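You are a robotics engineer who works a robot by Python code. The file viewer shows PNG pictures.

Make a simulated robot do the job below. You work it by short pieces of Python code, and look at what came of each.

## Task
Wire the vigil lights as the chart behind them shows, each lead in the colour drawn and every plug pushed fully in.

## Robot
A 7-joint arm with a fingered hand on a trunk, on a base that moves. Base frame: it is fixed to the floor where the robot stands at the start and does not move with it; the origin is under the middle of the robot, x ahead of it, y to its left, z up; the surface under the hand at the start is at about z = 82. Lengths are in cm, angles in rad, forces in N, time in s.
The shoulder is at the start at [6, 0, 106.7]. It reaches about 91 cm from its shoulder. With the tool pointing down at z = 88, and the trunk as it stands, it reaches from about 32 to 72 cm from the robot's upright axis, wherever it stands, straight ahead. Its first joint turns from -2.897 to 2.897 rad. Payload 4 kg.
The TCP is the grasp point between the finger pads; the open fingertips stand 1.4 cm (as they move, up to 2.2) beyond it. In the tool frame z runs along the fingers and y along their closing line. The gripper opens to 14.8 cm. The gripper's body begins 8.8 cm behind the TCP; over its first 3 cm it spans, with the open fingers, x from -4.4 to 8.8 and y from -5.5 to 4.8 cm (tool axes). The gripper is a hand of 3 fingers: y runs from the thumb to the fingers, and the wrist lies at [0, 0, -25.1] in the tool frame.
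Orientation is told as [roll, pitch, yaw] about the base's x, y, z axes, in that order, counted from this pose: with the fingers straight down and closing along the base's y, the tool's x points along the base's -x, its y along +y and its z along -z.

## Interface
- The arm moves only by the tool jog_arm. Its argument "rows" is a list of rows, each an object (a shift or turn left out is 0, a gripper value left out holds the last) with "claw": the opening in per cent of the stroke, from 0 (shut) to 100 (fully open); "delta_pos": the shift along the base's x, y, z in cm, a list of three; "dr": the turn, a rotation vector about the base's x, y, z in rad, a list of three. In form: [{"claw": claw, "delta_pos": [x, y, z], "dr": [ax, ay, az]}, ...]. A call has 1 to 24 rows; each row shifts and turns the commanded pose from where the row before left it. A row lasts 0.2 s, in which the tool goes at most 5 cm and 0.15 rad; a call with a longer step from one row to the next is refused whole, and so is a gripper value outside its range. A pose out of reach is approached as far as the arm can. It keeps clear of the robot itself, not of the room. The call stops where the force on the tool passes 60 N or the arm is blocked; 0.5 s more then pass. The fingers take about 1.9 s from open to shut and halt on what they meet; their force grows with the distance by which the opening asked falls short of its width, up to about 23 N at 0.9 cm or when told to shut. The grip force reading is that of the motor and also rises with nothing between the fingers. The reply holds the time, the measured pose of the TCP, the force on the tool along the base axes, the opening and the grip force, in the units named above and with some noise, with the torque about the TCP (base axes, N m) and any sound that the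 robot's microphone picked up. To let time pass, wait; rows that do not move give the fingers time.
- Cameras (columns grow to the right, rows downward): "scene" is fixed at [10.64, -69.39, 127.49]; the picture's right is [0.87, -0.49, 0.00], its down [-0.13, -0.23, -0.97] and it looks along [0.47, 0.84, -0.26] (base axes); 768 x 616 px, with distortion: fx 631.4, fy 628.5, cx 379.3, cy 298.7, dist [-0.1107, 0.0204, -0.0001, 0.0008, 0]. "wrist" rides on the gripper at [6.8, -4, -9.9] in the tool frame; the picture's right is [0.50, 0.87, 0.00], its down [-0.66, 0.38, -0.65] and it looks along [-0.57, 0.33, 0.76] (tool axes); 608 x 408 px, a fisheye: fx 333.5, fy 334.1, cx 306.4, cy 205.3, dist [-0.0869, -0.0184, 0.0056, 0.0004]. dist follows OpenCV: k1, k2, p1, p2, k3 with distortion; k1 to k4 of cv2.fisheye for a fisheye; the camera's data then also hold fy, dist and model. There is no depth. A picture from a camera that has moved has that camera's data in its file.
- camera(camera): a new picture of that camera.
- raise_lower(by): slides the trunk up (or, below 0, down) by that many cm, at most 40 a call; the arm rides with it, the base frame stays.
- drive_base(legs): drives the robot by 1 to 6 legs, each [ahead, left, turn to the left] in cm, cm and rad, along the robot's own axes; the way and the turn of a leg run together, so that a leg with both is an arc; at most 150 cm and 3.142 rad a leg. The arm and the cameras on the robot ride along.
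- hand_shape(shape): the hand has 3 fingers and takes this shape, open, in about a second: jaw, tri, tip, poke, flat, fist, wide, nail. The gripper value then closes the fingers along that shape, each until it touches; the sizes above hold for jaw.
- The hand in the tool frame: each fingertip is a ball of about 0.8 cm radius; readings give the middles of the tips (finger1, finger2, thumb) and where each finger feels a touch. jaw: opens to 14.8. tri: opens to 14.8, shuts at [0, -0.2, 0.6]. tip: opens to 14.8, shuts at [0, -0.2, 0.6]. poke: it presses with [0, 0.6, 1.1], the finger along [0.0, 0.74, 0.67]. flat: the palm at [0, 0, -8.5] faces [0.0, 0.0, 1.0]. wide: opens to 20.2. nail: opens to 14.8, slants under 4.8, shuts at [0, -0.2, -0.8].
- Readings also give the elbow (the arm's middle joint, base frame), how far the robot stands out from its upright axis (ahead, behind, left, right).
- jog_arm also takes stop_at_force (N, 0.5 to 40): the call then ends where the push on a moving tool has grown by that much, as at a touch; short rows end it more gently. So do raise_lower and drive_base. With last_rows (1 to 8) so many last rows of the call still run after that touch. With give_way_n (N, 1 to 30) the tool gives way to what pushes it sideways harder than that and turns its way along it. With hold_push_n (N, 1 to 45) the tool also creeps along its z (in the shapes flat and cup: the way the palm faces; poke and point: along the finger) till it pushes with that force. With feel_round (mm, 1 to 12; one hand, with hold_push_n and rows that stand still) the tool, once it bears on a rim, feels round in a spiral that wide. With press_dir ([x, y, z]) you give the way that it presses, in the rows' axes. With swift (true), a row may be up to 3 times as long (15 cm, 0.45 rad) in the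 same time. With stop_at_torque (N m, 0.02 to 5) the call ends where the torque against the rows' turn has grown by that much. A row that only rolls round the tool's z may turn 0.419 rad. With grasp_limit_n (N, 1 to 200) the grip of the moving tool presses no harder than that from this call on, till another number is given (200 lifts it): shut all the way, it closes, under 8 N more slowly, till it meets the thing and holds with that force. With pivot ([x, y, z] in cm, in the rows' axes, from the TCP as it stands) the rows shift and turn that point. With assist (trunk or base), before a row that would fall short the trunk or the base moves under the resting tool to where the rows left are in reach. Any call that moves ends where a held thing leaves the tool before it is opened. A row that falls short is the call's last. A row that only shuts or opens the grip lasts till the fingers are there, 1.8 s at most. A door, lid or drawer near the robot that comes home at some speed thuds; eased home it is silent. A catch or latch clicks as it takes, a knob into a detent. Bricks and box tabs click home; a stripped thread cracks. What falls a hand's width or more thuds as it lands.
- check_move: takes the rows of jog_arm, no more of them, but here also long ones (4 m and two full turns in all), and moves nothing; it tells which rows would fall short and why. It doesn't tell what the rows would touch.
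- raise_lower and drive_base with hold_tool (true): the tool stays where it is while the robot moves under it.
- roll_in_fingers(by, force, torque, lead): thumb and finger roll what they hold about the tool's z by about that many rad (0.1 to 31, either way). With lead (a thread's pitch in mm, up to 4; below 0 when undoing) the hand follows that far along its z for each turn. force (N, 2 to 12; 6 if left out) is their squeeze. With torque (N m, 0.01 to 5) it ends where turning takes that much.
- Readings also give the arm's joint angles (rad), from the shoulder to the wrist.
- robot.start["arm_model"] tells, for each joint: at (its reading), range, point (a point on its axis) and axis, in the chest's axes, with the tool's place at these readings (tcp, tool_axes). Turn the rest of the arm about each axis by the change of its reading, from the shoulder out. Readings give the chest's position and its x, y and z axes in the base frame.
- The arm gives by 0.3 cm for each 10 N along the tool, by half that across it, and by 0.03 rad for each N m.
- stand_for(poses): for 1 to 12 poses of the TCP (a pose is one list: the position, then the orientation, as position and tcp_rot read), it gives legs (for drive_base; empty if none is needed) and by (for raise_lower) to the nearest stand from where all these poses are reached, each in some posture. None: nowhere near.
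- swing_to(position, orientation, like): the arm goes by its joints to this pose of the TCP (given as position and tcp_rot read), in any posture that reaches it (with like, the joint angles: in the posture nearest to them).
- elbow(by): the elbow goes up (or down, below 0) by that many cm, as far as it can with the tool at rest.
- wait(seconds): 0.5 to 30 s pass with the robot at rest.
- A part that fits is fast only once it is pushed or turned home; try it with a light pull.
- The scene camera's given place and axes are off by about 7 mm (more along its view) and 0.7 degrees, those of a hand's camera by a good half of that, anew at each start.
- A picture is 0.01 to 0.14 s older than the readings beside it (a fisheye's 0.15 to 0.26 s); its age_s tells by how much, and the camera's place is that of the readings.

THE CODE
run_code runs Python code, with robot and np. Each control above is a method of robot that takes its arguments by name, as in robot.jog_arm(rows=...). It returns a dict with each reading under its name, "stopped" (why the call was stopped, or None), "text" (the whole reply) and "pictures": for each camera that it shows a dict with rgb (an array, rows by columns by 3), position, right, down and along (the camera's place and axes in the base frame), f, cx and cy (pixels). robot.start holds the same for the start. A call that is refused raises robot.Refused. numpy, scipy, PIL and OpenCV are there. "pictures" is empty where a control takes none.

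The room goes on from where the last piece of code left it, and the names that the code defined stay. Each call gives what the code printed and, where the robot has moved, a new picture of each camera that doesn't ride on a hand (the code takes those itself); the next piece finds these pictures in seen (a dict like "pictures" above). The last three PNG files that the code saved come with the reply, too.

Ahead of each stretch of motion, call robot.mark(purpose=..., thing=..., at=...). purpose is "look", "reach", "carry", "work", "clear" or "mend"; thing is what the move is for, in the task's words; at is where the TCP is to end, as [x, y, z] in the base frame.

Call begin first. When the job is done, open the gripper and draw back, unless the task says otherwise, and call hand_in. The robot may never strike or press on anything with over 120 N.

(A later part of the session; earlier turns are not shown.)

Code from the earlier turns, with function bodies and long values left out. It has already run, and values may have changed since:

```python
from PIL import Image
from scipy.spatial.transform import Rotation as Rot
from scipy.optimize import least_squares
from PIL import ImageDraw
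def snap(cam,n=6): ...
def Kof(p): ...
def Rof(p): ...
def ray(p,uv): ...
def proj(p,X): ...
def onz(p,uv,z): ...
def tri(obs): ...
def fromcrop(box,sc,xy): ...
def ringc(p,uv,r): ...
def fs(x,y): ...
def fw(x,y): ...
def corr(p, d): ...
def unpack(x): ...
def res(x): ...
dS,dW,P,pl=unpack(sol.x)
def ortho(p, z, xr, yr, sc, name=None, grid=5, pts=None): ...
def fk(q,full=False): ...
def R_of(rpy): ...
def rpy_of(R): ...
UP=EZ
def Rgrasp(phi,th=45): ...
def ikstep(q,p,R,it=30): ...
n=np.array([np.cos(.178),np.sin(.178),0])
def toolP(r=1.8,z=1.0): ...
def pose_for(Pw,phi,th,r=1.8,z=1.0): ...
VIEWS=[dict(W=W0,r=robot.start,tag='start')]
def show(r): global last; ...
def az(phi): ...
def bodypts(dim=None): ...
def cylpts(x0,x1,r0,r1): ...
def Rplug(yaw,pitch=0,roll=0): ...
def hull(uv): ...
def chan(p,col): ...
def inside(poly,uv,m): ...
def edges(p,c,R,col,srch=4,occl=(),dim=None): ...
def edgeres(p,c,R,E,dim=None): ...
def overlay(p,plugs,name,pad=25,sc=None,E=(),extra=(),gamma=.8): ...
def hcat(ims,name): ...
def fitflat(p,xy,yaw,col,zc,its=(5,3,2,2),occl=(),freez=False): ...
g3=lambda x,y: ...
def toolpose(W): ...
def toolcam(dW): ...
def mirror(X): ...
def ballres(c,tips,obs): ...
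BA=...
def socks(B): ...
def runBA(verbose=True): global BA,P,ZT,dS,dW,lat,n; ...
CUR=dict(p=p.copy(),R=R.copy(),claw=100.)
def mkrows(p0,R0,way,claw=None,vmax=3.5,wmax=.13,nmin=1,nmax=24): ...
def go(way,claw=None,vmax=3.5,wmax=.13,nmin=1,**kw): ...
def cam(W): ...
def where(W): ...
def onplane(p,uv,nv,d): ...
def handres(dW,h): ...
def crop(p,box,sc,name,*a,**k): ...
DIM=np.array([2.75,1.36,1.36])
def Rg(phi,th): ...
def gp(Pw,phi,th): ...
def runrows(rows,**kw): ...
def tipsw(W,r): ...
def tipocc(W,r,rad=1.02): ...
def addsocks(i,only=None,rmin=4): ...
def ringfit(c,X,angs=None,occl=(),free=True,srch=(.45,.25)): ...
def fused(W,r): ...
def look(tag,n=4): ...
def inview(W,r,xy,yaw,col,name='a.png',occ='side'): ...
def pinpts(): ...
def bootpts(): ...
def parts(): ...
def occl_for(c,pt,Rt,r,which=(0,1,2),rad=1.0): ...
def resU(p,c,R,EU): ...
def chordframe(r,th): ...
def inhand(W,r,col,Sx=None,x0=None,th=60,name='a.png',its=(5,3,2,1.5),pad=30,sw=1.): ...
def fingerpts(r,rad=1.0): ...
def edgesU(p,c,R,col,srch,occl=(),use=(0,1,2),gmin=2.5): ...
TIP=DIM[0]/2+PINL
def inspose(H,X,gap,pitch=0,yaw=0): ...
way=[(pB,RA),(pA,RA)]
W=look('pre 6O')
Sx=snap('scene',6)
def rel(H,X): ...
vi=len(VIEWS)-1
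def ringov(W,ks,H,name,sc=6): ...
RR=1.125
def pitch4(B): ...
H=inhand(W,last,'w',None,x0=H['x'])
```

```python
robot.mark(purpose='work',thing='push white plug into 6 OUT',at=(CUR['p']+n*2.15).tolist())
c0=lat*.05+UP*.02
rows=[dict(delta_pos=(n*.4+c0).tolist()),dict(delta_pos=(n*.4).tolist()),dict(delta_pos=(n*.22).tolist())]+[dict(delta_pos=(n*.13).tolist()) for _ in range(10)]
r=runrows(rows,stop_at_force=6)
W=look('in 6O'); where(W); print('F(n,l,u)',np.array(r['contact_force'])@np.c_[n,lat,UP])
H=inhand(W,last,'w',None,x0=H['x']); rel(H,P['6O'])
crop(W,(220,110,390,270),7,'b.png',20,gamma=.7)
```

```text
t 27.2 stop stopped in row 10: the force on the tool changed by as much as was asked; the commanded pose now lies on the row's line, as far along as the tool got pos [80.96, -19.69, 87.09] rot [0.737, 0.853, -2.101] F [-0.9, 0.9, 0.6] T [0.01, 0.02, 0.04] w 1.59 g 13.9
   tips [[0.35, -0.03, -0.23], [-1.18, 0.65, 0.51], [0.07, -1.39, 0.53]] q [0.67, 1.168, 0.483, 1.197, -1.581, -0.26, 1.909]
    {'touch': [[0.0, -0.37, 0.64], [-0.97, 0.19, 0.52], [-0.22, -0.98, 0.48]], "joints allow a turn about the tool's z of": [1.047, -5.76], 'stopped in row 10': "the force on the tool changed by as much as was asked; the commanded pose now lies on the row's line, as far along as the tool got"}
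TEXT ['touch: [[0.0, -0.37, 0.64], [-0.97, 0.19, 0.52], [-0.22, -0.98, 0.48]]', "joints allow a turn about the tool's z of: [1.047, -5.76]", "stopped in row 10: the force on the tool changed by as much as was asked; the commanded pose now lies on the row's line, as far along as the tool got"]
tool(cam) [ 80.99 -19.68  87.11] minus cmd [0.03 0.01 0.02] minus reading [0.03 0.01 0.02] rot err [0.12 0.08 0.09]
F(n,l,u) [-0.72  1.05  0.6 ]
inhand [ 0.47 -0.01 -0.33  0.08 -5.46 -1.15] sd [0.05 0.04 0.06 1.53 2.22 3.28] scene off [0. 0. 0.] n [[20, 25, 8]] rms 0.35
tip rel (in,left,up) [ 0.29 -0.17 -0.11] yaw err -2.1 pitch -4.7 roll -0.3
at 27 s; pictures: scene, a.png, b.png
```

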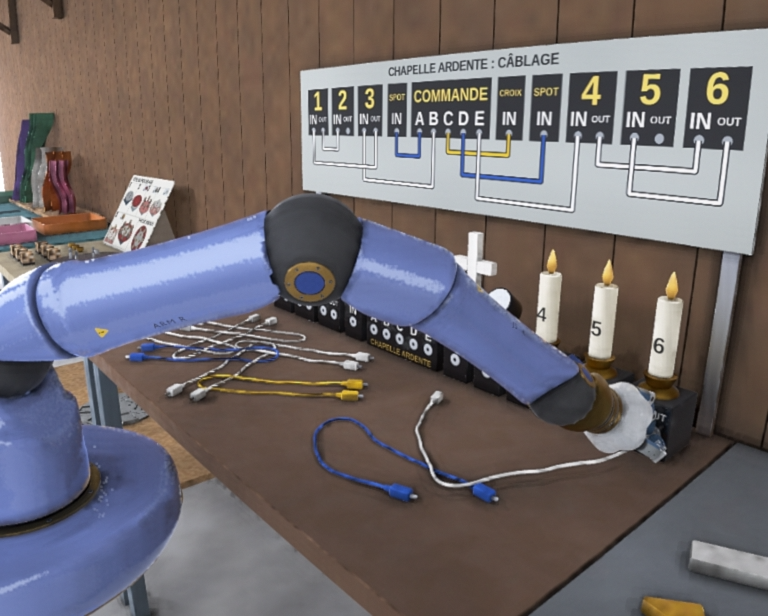

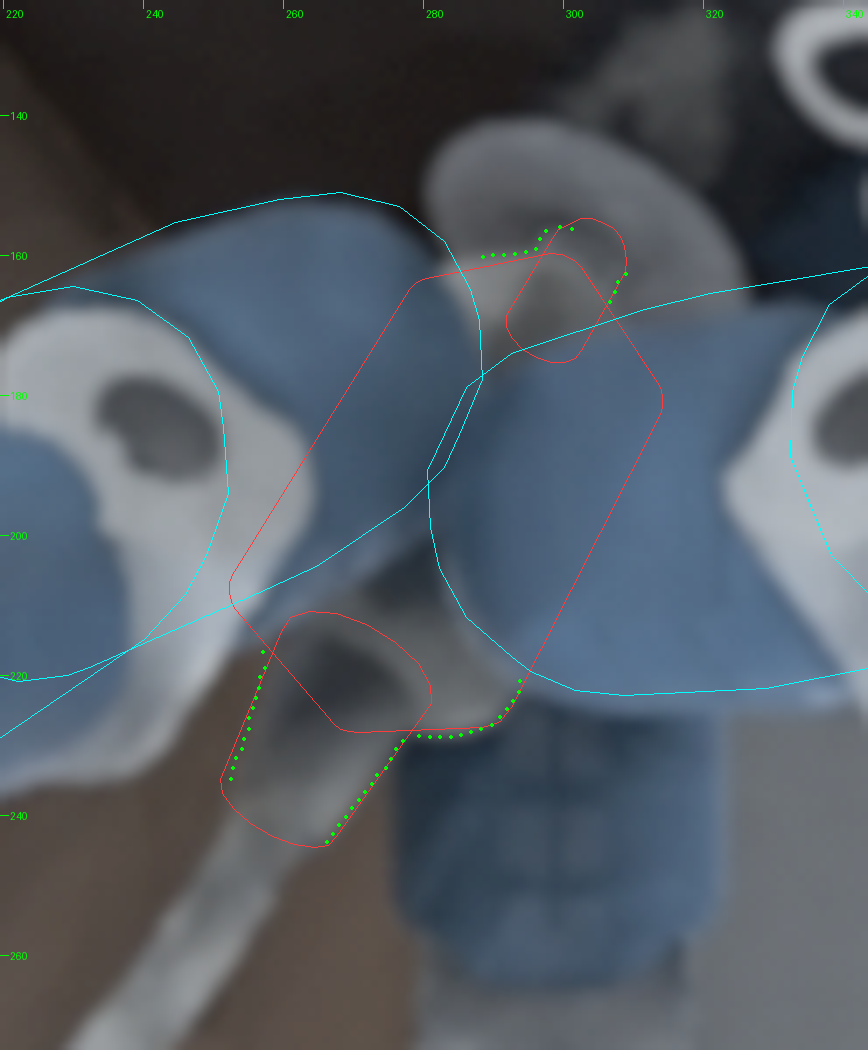

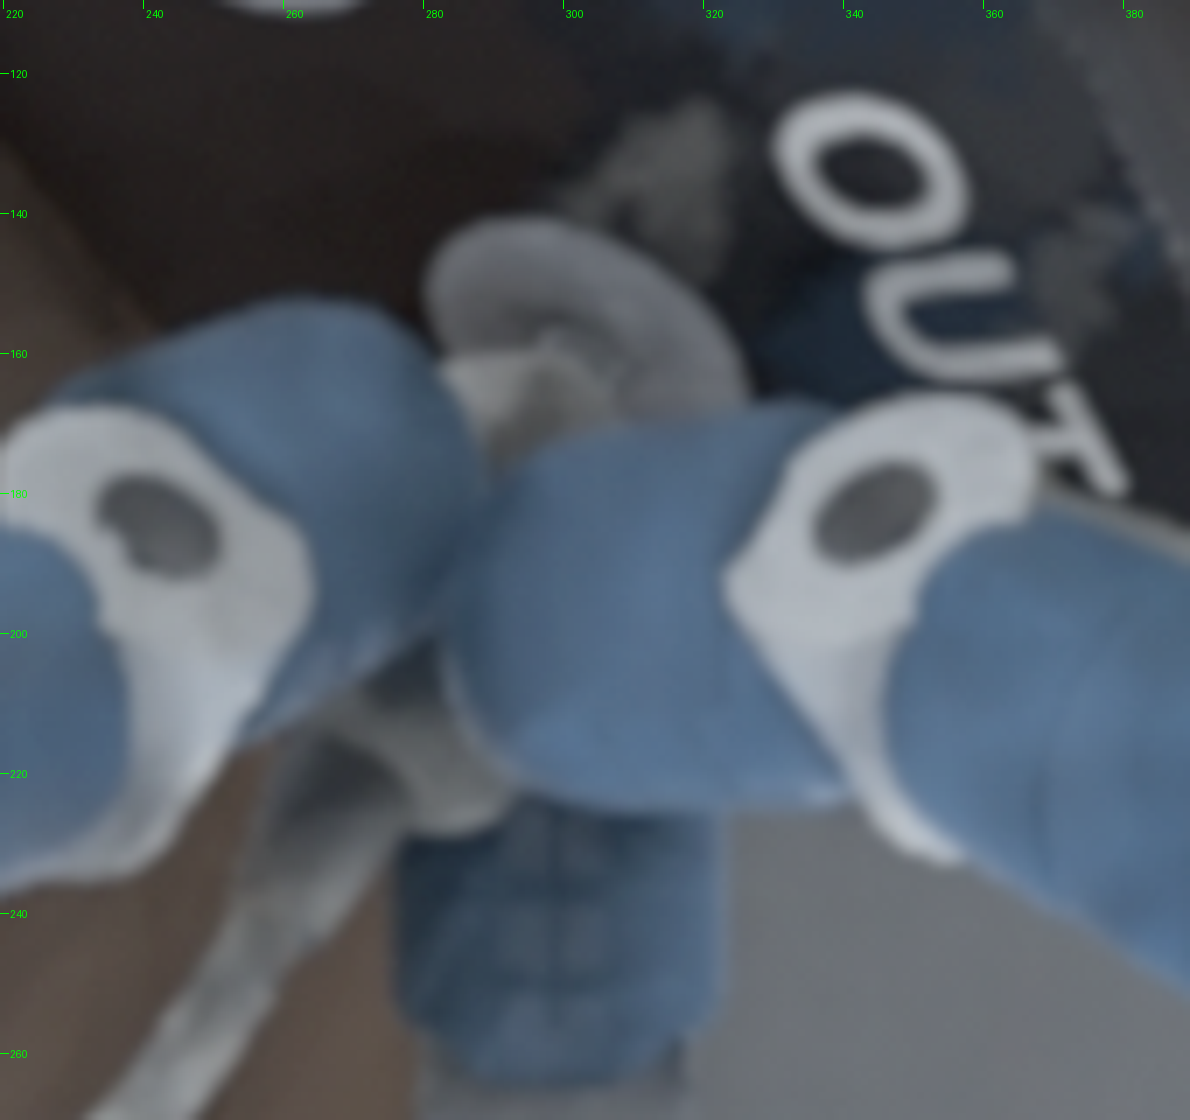

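```python
rows=[dict(delta_pos=(n*.12).tolist()) for _ in range(9)]
r=runrows(rows,stop_at_force=16)
W=look('in 6O b'); where(W); print('F(n,l,u)',np.array(r['contact_force'])@np.c_[n,lat,UP])
H0=H
H=inhand(W,last,'w',None,x0=H['x']); rel(H,P['6O'])
crop(W,(220,110,390,270),7,'b.png',20,gamma=.7)
```

```text
t 29.5 stop None pos [81.77, -19.48, 87.09] rot [0.729, 0.85, -2.106] F [-12.7, 0.0, 1.8] T [0.04, 0.1, 0.05] w 1.62 g 15.3
   tips [[0.3, -0.03, -0.09], [-1.19, 0.62, 0.51], [0.07, -1.39, 0.53]] q [0.63, 1.178, 0.436, 1.148, -1.651, -0.278, 2.021]
    {'touch': [[0.07, -0.37, 0.74], [-0.95, 0.06, 0.52], [-0.19, -0.98, 0.49]], "joints allow a turn about the tool's z of": [0.873, -5.76], 'heard': 'snap'}
tool(cam) [ 81.72 -19.51  87.18] minus cmd [-0.3  -0.02  0.09] minus reading [-0.05 -0.03  0.09] rot err [0.05 0.31 0.01]
F(n,l,u) [-12.48   2.35   1.8 ]
inhand [ 0.36 -0.02 -0.37  0.8  -3.73 -3.32] sd [0.04 0.05 0.06 1.14 1.45 4.38] scene off [0. 0. 0.] n [[19, 26, 7]] rms 0.36
tip rel (in,left,up) [ 0.92 -0.11 -0.04] yaw err -1.7 pitch -3.2 roll -2.0
at 29 s; pictures: scene, a.png, b.png
```

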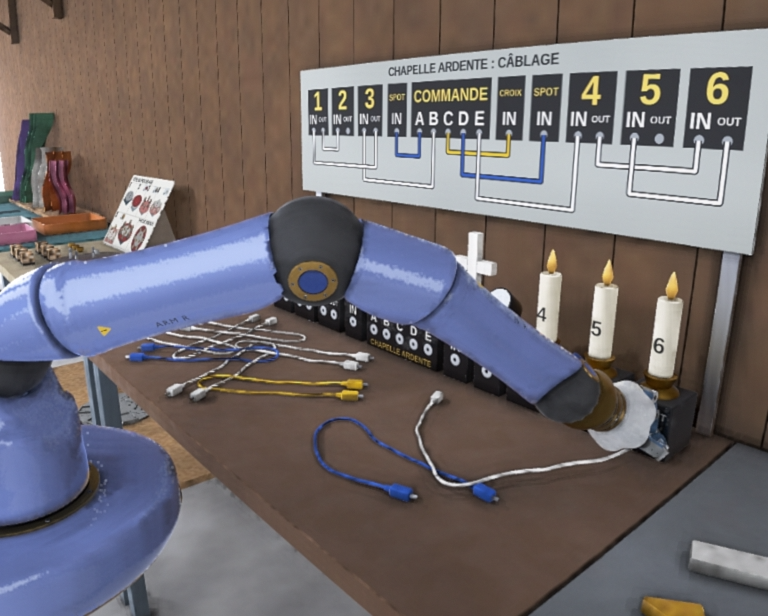

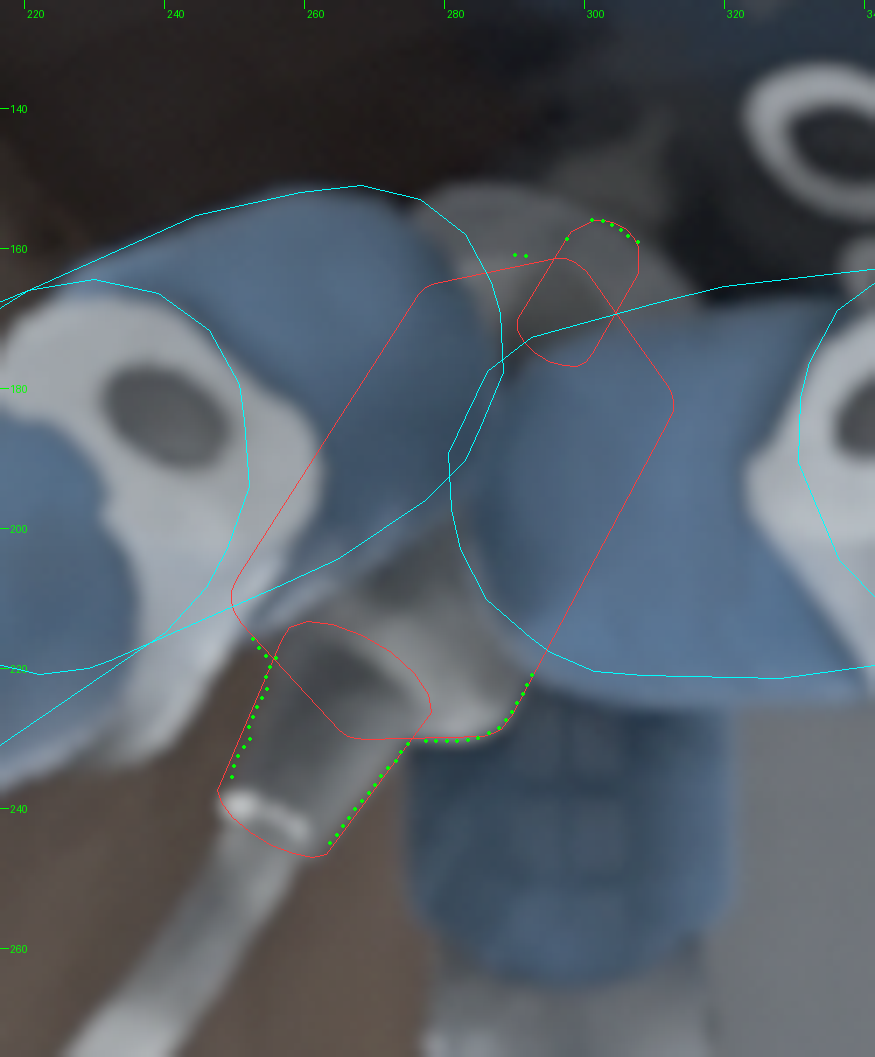

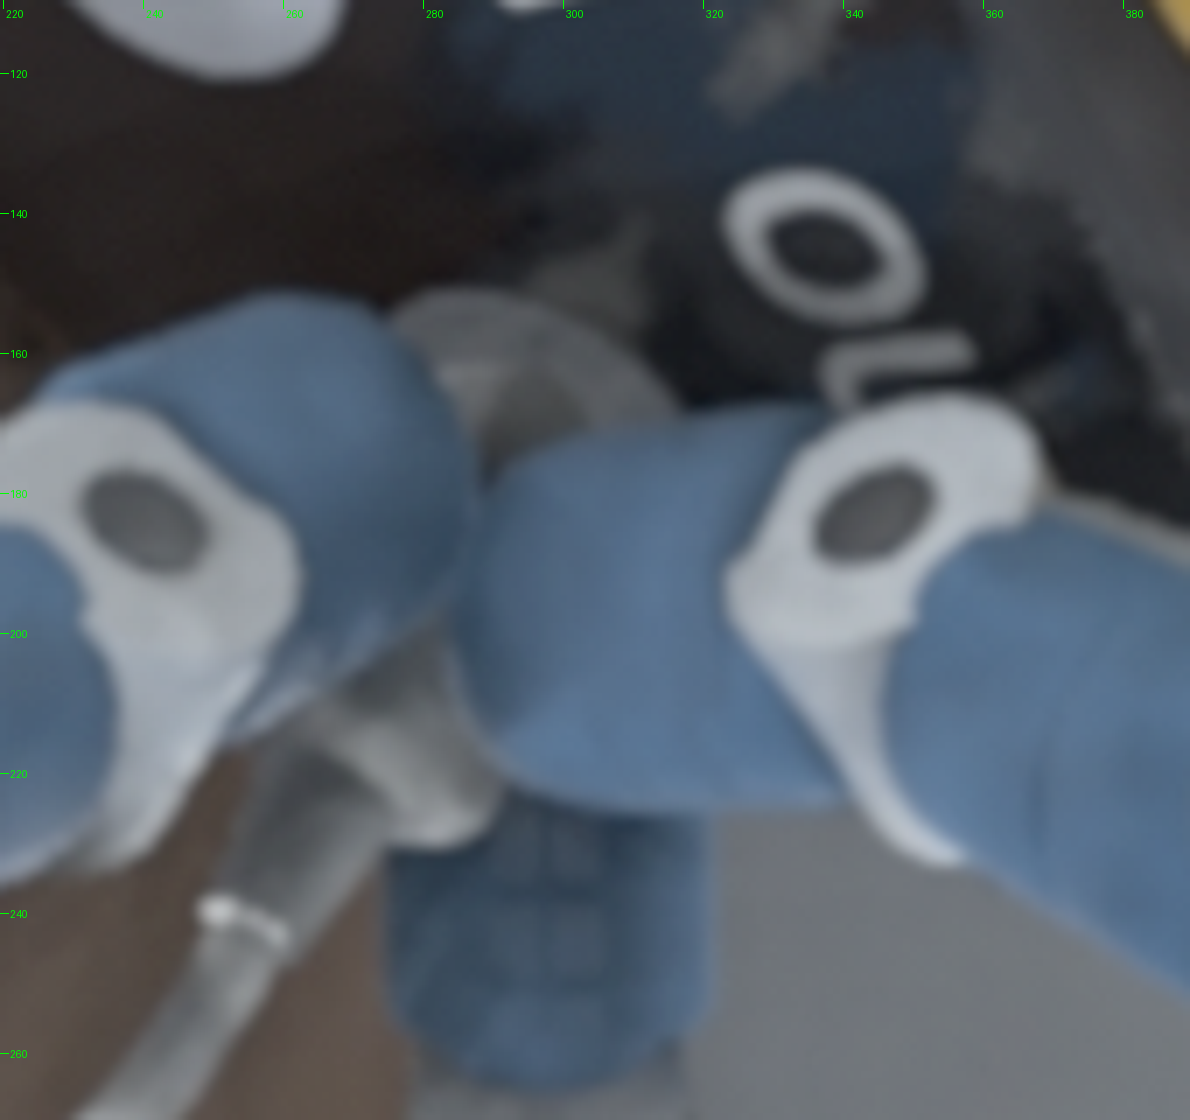

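```python
r=runrows([dict(delta_pos=(-n*.25).tolist()),dict(delta_pos=(-n*.24).tolist()),dict(),dict()])
print('F',np.array(r.get('mean force',r['contact_force']))@np.c_[n,lat,UP],(np.array(r['position'])-P['6O'])@np.c_[n,lat,UP])
```

```text
t 30.8 stop None pos [81.56, -19.49, 87.07] rot [0.732, 0.854, -2.104] F [-3.2, 1.1, 1.7] T [0.03, 0.02, 0.0] w 1.48 g 12.1
   tips [[0.3, -0.03, -0.09], [-1.19, 0.62, 0.51], [0.07, -1.39, 0.53]] q [0.642, 1.176, 0.452, 1.162, -1.627, -0.271, 1.983]
    {'mean force': [-3.15, 1.23, 1.67], 'touch': [[-0.06, -0.2, 0.75], [-0.84, 0.21, 0.56], [-0.21, -1.0, 0.54]], "joints allow a turn about the tool's z of": [0.873, -5.76]}
F [-2.87  1.79  1.67] [-2.04 -0.02  1.2 ]
at 31 s; pictures: scene
```

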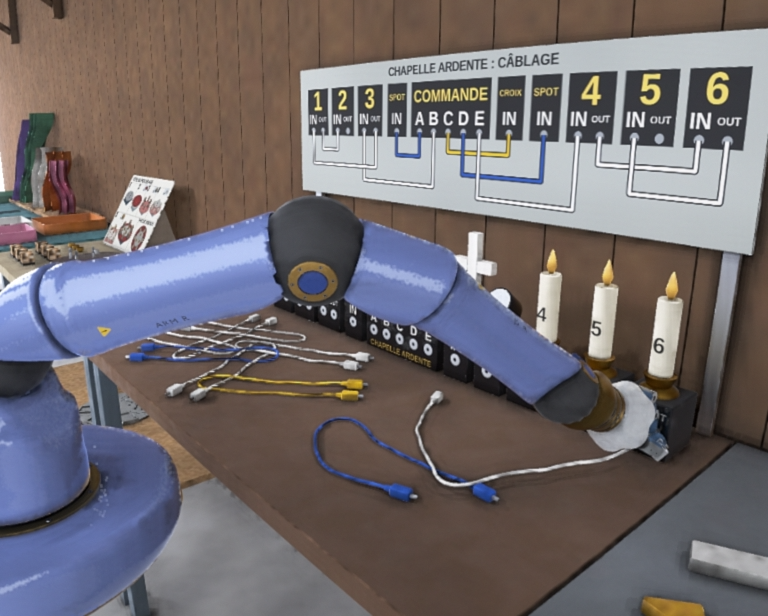

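```python
r=runrows([dict(delta_pos=(-n*.15-UP*.03).tolist()),dict(delta_pos=(-n*.14).tolist()),dict(),dict()])
print('F',np.array(r.get('mean force',r['contact_force']))@np.c_[n,lat,UP],(np.array(r['position'])-P['6O'])@np.c_[n,lat,UP])
```

```text
t 31.9 stop None pos [81.42, -19.44, 87.09] rot [0.735, 0.853, -2.104] F [2.1, 1.1, 3.5] T [0.04, -0.02, -0.02] w 1.49 g 11.9
   tips [[0.28, 0.04, -0.14], [-1.15, 0.69, 0.5], [0.07, -1.39, 0.53]] q [0.649, 1.176, 0.463, 1.171, -1.609, -0.267, 1.955]
    {'mean force': [1.44, 1.07, 2.24], 'touch': [[-0.12, -0.01, 0.62], [-0.84, 0.22, 0.49], [-0.22, -1.02, 0.51]], "joints allow a turn about the tool's z of": [1.047, -5.76]}
F [1.61 0.78 2.24] [-2.17  0.06  1.22]
at 32 s; pictures: scene
```

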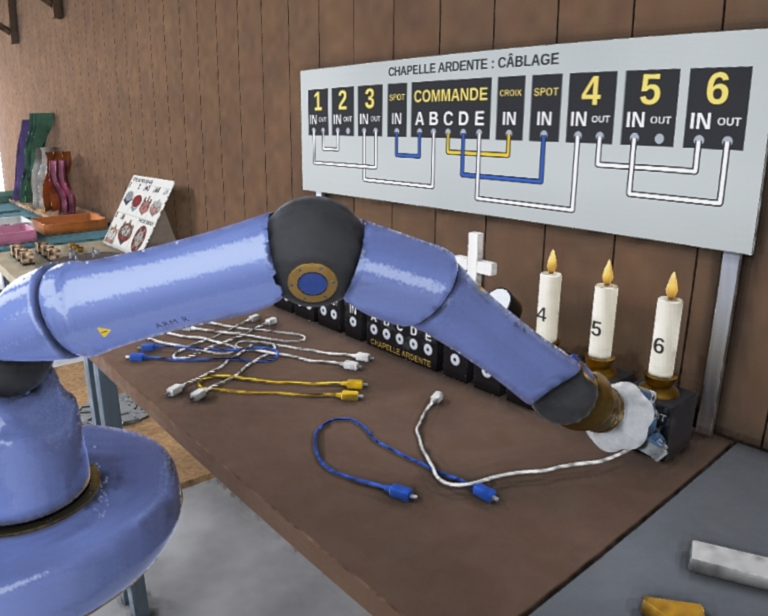

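```python
robot.mark(purpose='clear',thing='white plug in 6 OUT',at=(CUR['p']-n*4+UP*4).tolist())
def release(back=4.,up=4.,side=0.):
    rows=[dict(claw=14),dict(),dict(delta_pos=(-n*.25+UP*.1).tolist(),claw=16),dict(delta_pos=(-n*.45+UP*.5).tolist()),dict(delta_pos=(-n*.8+UP*1.1).tolist(),claw=18)]
    rest=-n*(back-1.5)+UP*(up-1.7)+lat*side
    rows+=[dict(delta_pos=(rest*f).tolist()) for f in (.4,.4,.2)]
    return runrows(rows)
r=release()
W=look('after 6O'); where(W); Sx=snap('scene',6)
def seated(W,k,col,name='a.png',roll=0,box=None):
    c=cam(W); oc=occl_for(c,*toolpose(W),last) if W['model']=='fisheye' else []
    q=ringfit(c,P[k],occl=oc+[hull(proj(c,B@Rplug(np.degrees(BA['line'][1])).T*1.1+P[k]-n*DIM[0]/2)) for B in parts()[:2]],free=False,srch=(.25,.12)); X=P[k] if q is None else q[0]
    def pose(y): 
        R=Rplug(np.degrees(BA['line'][1])+y[1],y[2],y[3]); return X-n*y[0]-R[:,0]*DIM[0]/2+lat*y[4]+UP*y[5],R
    y=np.array([0,0,0,roll,0,0.])
    for s in (4,2.5,1.5):
        EU=edgesU(c,*pose(y),col,s,oc,use=(0,1))
        so=least_squares(lambda y:np.r_[resU(c,*pose(y),EU)/1.5,y[1]/2,y[2]/2,(y[3]-roll)/15,y[4:]/.02],y,loss='soft_l1',f_scale=.6); y=so.x
    print(k,'gap %.2f yaw %.1f pitch %.1f roll %.1f'%tuple(y[:4]),'ring off',(X-P[k])@np.c_[lat,UP])
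    return overlay(c,[pose(y)],name,pad=35,sc=6,E=[(Q,N) for _,Q,N in EU],gamma=.7)
seated(W,'6O','w')
crop(Sx,(380,370,520,520),9,'b.png',10)
Image.fromarray(W['rgb']).resize((1216,816),Image.BICUBIC).save('c.png')
```

```text
t 34.6 stop None pos [77.43, -20.31, 90.92] rot [0.735, 0.852, -2.106] F [0.7, -0.4, -0.3] T [0.02, 0.0, 0.02] w 2.6 g 0.0
   tips [[1.82, 0.97, 0.59], [-1.9, 1.13, 0.7], [0.02, -2.06, 0.56]] q [0.757, 1.021, 0.51, 1.391, -1.485, -0.272, 1.815]
    {"joints allow a turn about the tool's z of": [1.222, -5.061]}
tool(cam) [ 77.42 -20.27  90.99] minus cmd [ 0.09  0.11 -0.07] minus reading [-0.01  0.04  0.07] rot err [-0.02  0.01 -0.09]
6O gap 0.12 yaw -0.8 pitch 0.3 roll 8.1 ring off [ 0.11 -0.02]
at 35 s; pictures: scene, a.png, b.png, c.png
```

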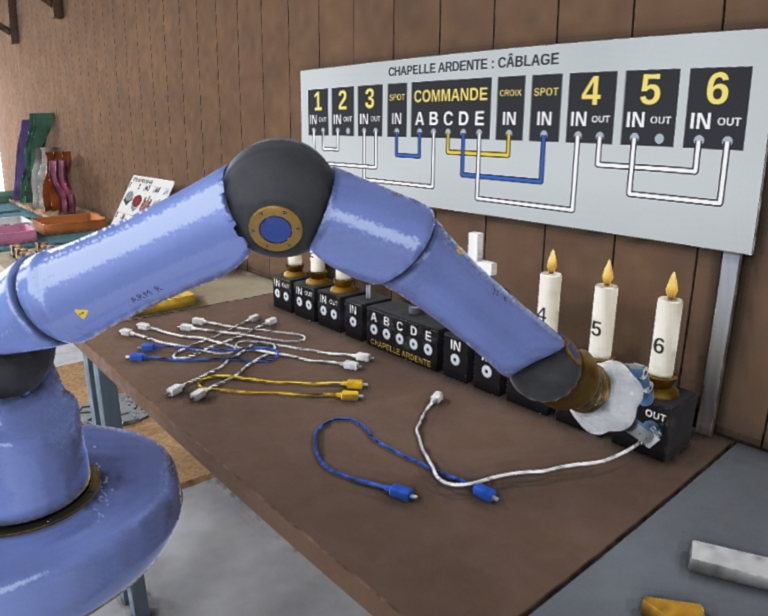

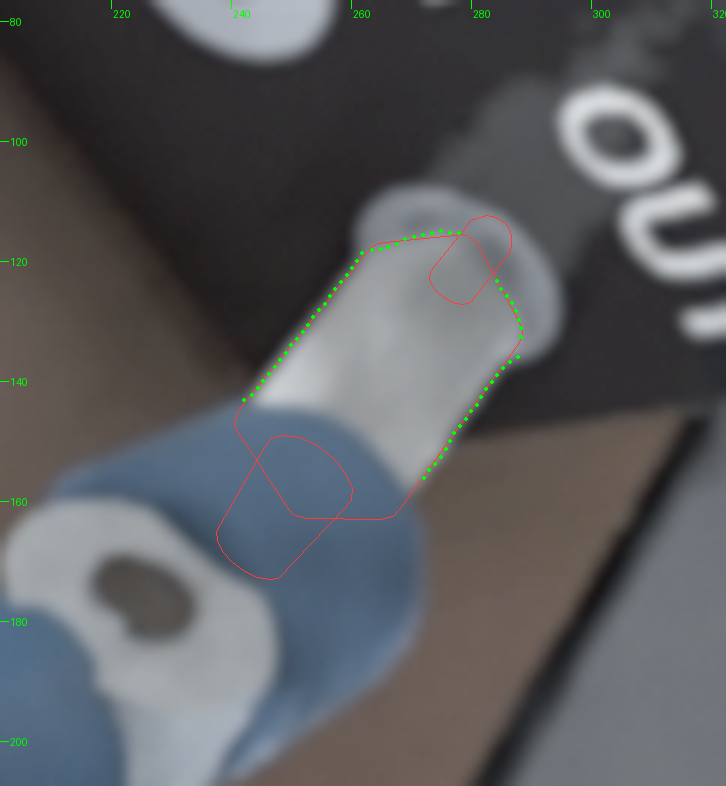

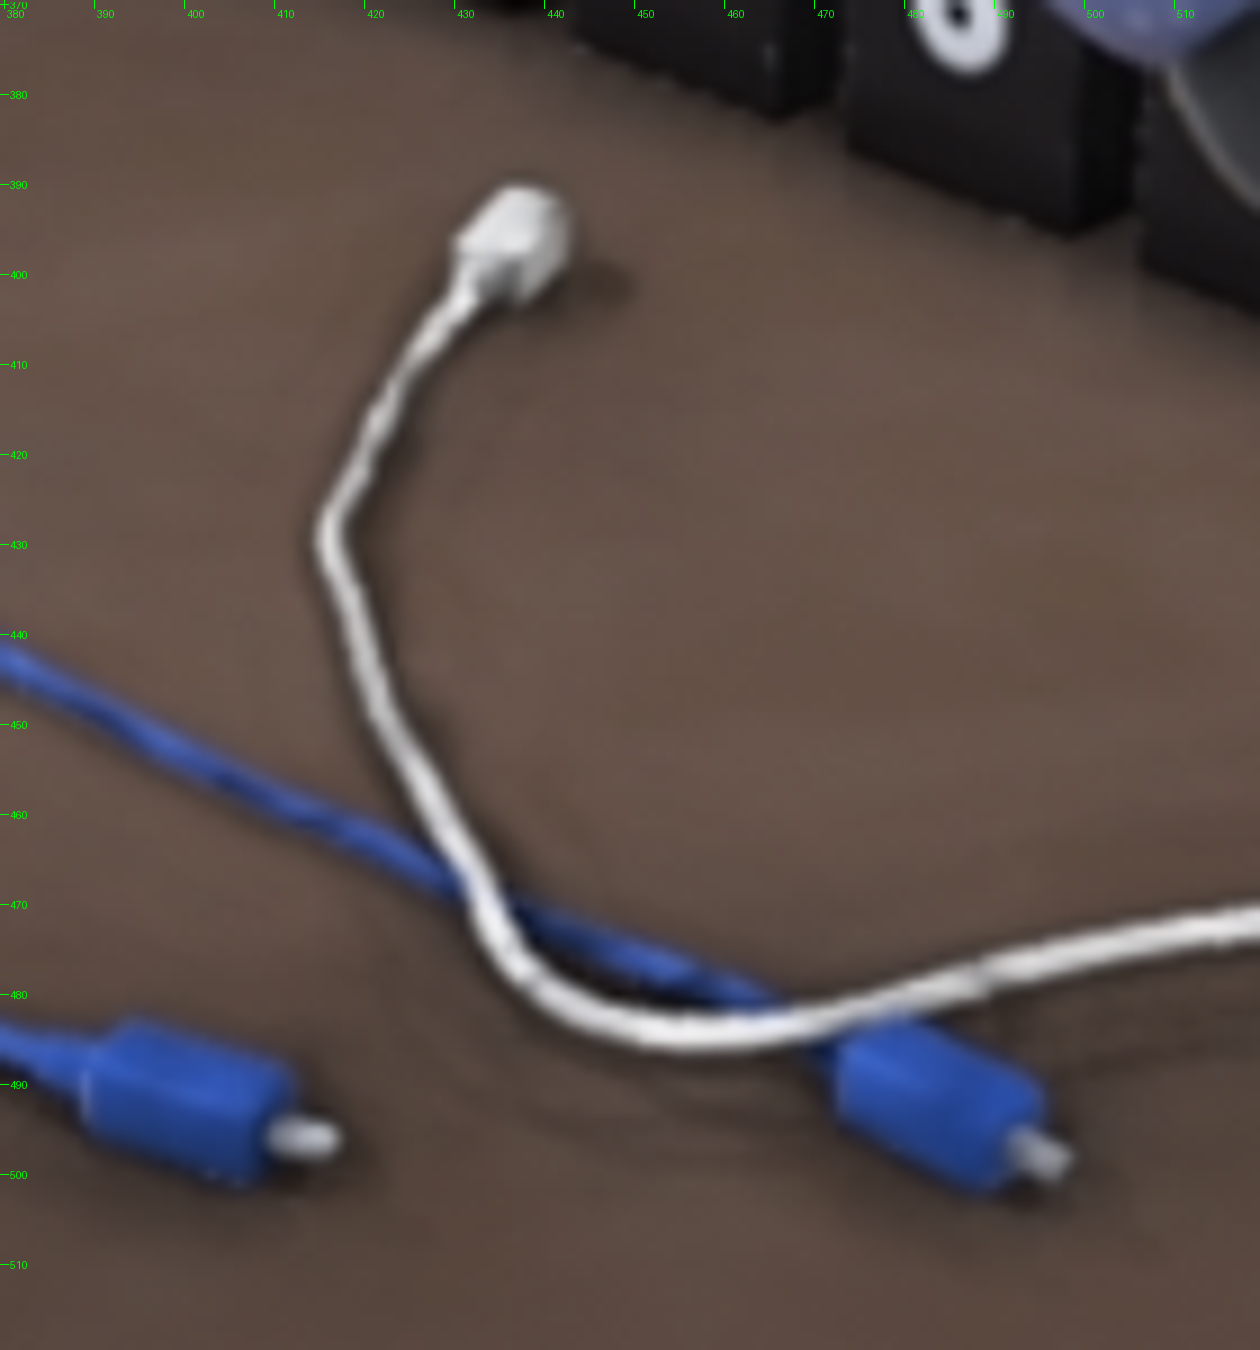

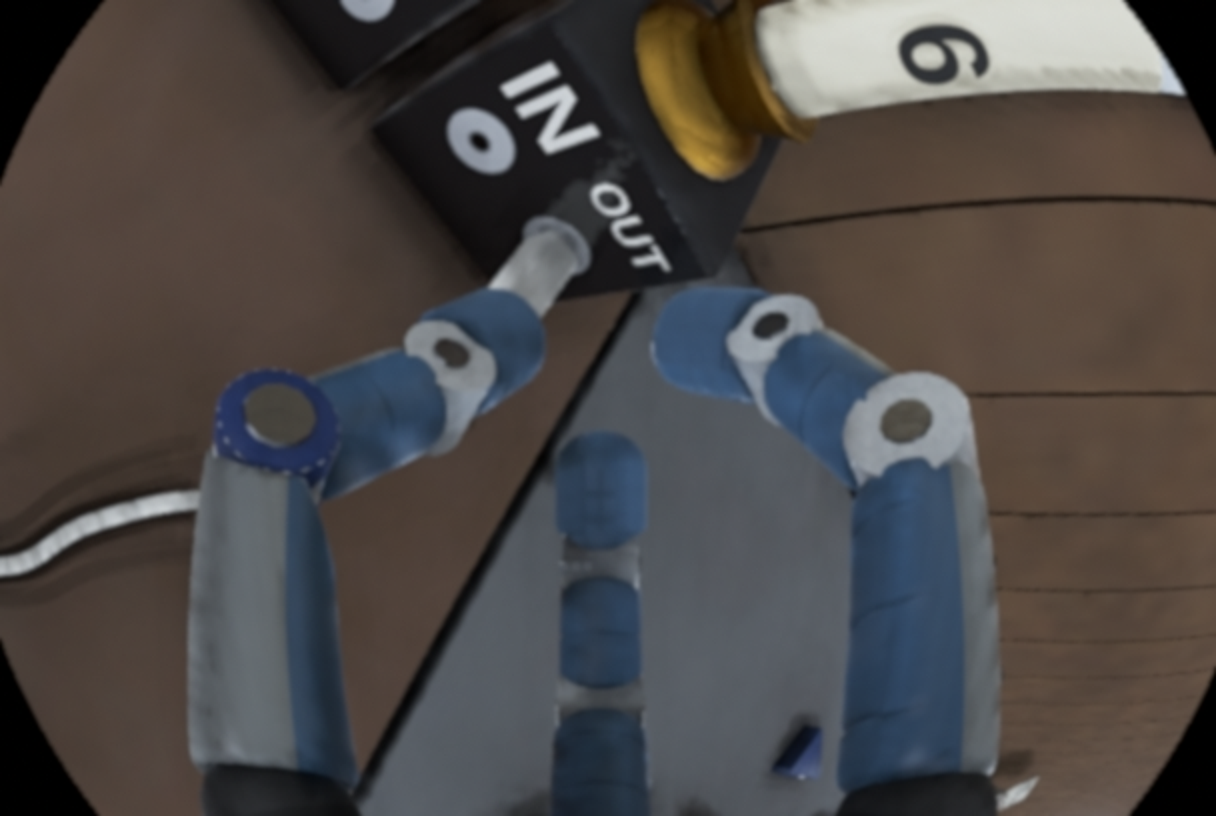

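```python
def findflat(p,uv,col,yaw0,span=25,its=(3,2,1.5),name=None,occl=(),z=None):
    zc=ZT+DIM[2]/2 if z is None else z; best=None
    for yw in ([yaw0] if span==0 else np.arange(yaw0-span,yaw0+span+1,12.5)):
        x=np.r_[onz(p,uv,zc)[0,:2],yw]
        try:
            for s in its:
                EU=edgesU(p,np.r_[x[:2],zc],Rplug(x[2]),col,s,occl,use=(0,1))
                so=least_squares(lambda y:resU(p,np.r_[y[:2],zc],Rplug(y[2]),EU),x,loss='soft_l1',f_scale=.4); x=so.x
        except Exception as e: continue
        sc=np.sum(np.exp(-(so.fun/.6)**2))
        if best is None or sc>best[0]: best=(sc,x,EU,np.sqrt(np.mean(so.fun**2)),len(so.fun))
    sc,x,EU,rms,m=best; print('plug',x,'score %.0f/%d rms %.2f'%(sc,m,rms))
    im=overlay(p,[(np.r_[x[:2],zc],Rplug(x[2]))],name,pad=14 if p['model']!='fisheye' else 30,sc=14 if p['model']!='fisheye' else 6,E=[(Q,N) for _,Q,N in EU],gamma=.75)
    return x,im
TH=60;BACK=.72
def pinchpt(x,h): return np.r_[x[:2],ZT+h]-az(x[2])*BACK
def hoverpose(x,back=3.8,h=3.1): return gp(pinchpt(x,h)-az(x[2])*back,x[2],TH)
xs,_=findflat(corr(Sx,dS),(436.5,396.5),'w',35,name='a.png')
```

```text
plug [68.24 12.12 34.45] score 41/48 rms 0.38
at 35 s; pictures: a.png
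```

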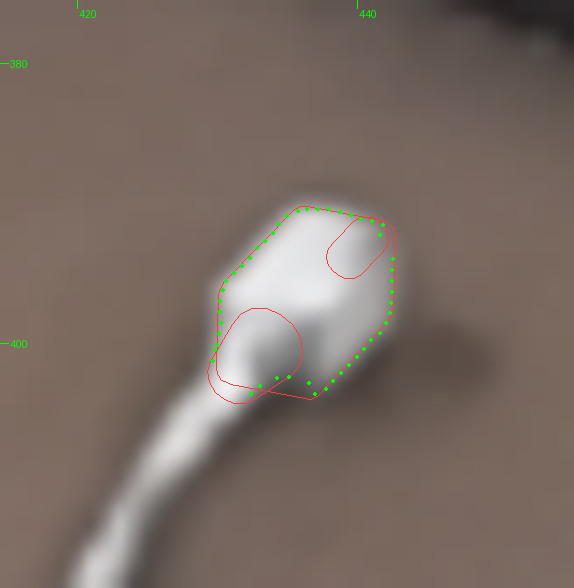

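```python
def tohover(xs,thing,via=None,vmax=3.5,wmax=.12,back=3.8,h=3.1,claw=18):
    pH,RH=hoverpose(xs,back,h)
    robot.mark(purpose='reach',thing=thing,at=gp(pinchpt(xs,.9),xs[2],TH)[0].tolist())
    way=(via or [])+[(pH-az(xs[2])*1.+UP*3.,RH),(pH,RH)]
    return go(way,claw=claw,vmax=vmax,wmax=wmax)
def athover(xs,col,tag,span=0):
    global W
    W=look(tag); where(W); c=cam(W); oc=occl_for(c,*toolpose(W),last)
    x,im=findflat(c,proj(c,np.r_[xs[:2],ZT+DIM[2]/2])[0],col,xs[2],span=span,its=(7,5,3,2,1.5),occl=oc)
    full=Image.fromarray((255*(W['rgb']/255.)**.8).astype(np.uint8)).resize((1094,734),Image.BICUBIC)
    hcat([im,full],'a.png'); return x
r=tohover(xs,'second plug of the white lead for 5 IN')
x=athover(xs,'w','hover w2')
```

```text
t 37.4 stop None pos [64.74, 9.7, 86.13] rot [0.713, 0.845, -1.681] F [0.1, 0.2, 0.3] T [0.02, 0.01, -0.03] w 2.6 g 0.0
   tips [[1.82, 0.97, 0.59], [-1.9, 1.13, 0.7], [0.02, -2.06, 0.56]] q [0.449, 0.853, 0.461, 2.009, -0.777, -0.572, 1.019]
    {"joints allow a turn about the tool's z of": [4.712, -5.76]}
tool(cam) [64.72  9.66 86.09] minus cmd [ 0.28  0.15 -0.04] minus reading [-0.02 -0.04 -0.04] rot err [-0.13  0.01  0.05]
plug [68.16 12.31 34.28] score 71/81 rms 0.24
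at 37 s; pictures: scene, a.png
```

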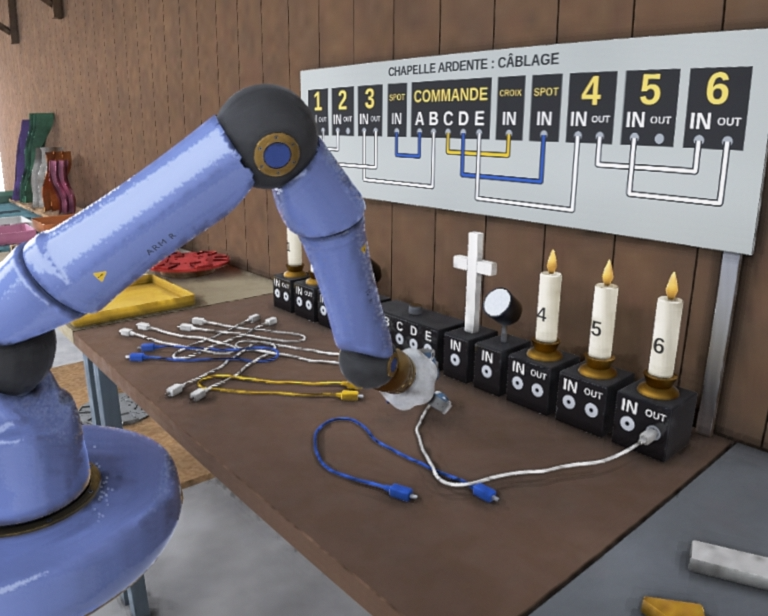

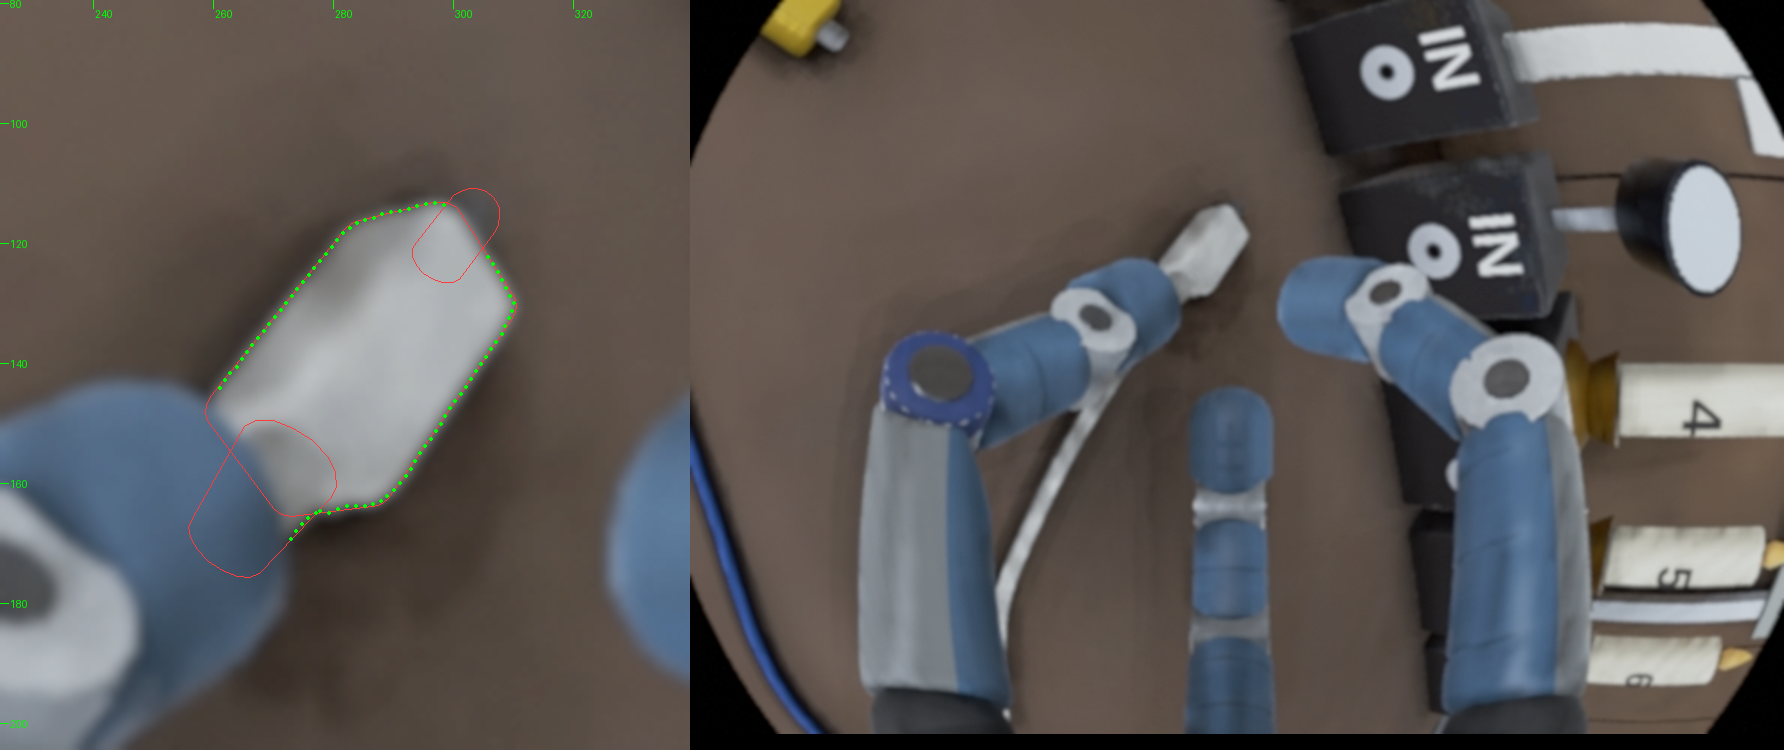

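```python
def sync(W): CUR['p'],CUR['R']=toolpose(W)
def grab(x,h=.9,claw=7,col='w',th=None):
    global W,H
    sync(W); th=th or TH; a=az(x[2])
    rows=mkrows(CUR['p'],CUR['R'],[gp(pinchpt(x,h+1.5)-a*.5,x[2],th),gp(pinchpt(x,h+.25),x[2],th)],claw=18,vmax=1.1,wmax=.05)
    rows+=[dict(delta_pos=[0,0,-.13],claw=14.5),dict(delta_pos=[0,0,-.12]),dict(),dict(claw=claw),dict(),dict(),dict(),dict()]
    r=runrows(rows)
    W=look('grip'); where(W); Sx=snap('scene',4)
    H=inhand(W,last,col,None,x0=[.6,0,-.3,0,0,0],th=th); print(H['cw']-[0,0,ZT],Rot.from_matrix(H['Rw']).as_euler('ZYX',degrees=True))
    return r
addsocks(len(VIEWS)-1)
Sx=snap('scene',6); seated(Sx if False else dict(Sx,position=Sx['position']),'6O','w',name='/tmp/x.jpg') if False else None
r=grab(x)
```

```text
X off [ 0.06 -0.11] R 1.130 rms 0.01
  SR off [ 0.11 -0.13] R 1.130 rms 0.01
t 40.7 stop None pos [67.48, 11.82, 83.96] rot [0.713, 0.845, -1.681] F [0.1, 0.4, -0.6] T [-0.01, -0.02, 0.0] w 1.51 g 9.3
   tips [[0.4, 0.36, 0.13], [-1.17, 0.76, 0.48], [0.01, -1.4, 0.5]] q [0.37, 0.944, 0.449, 1.887, -0.728, -0.543, 0.995]
    {'mean force': [-0.22, 0.06, 0.15], 'touch': [[-0.09, 0.12, 0.54], [-0.96, 0.25, 0.51], [-0.21, -0.94, 0.5]], "joints allow a turn about the tool's z of": [4.712, -5.76]}
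tool(cam) [67.41 11.88 83.94] minus cmd [-0.08  0.04  0.01] minus reading [-0.07  0.06 -0.02] rot err [-0.26  0.01  0.32]
inhand [  0.87  -0.05  -0.35  -3.15 -10.6   -1.11] sd [0.05 0.04 0.06 1.17 1.25 3.59] scene off [0. 0. 0.] n [[15, 23, 9]] rms 0.39
[68.24 12.37  0.78] [31.43 10.67 -2.76]
at 41 s; pictures: scene, a.png
```

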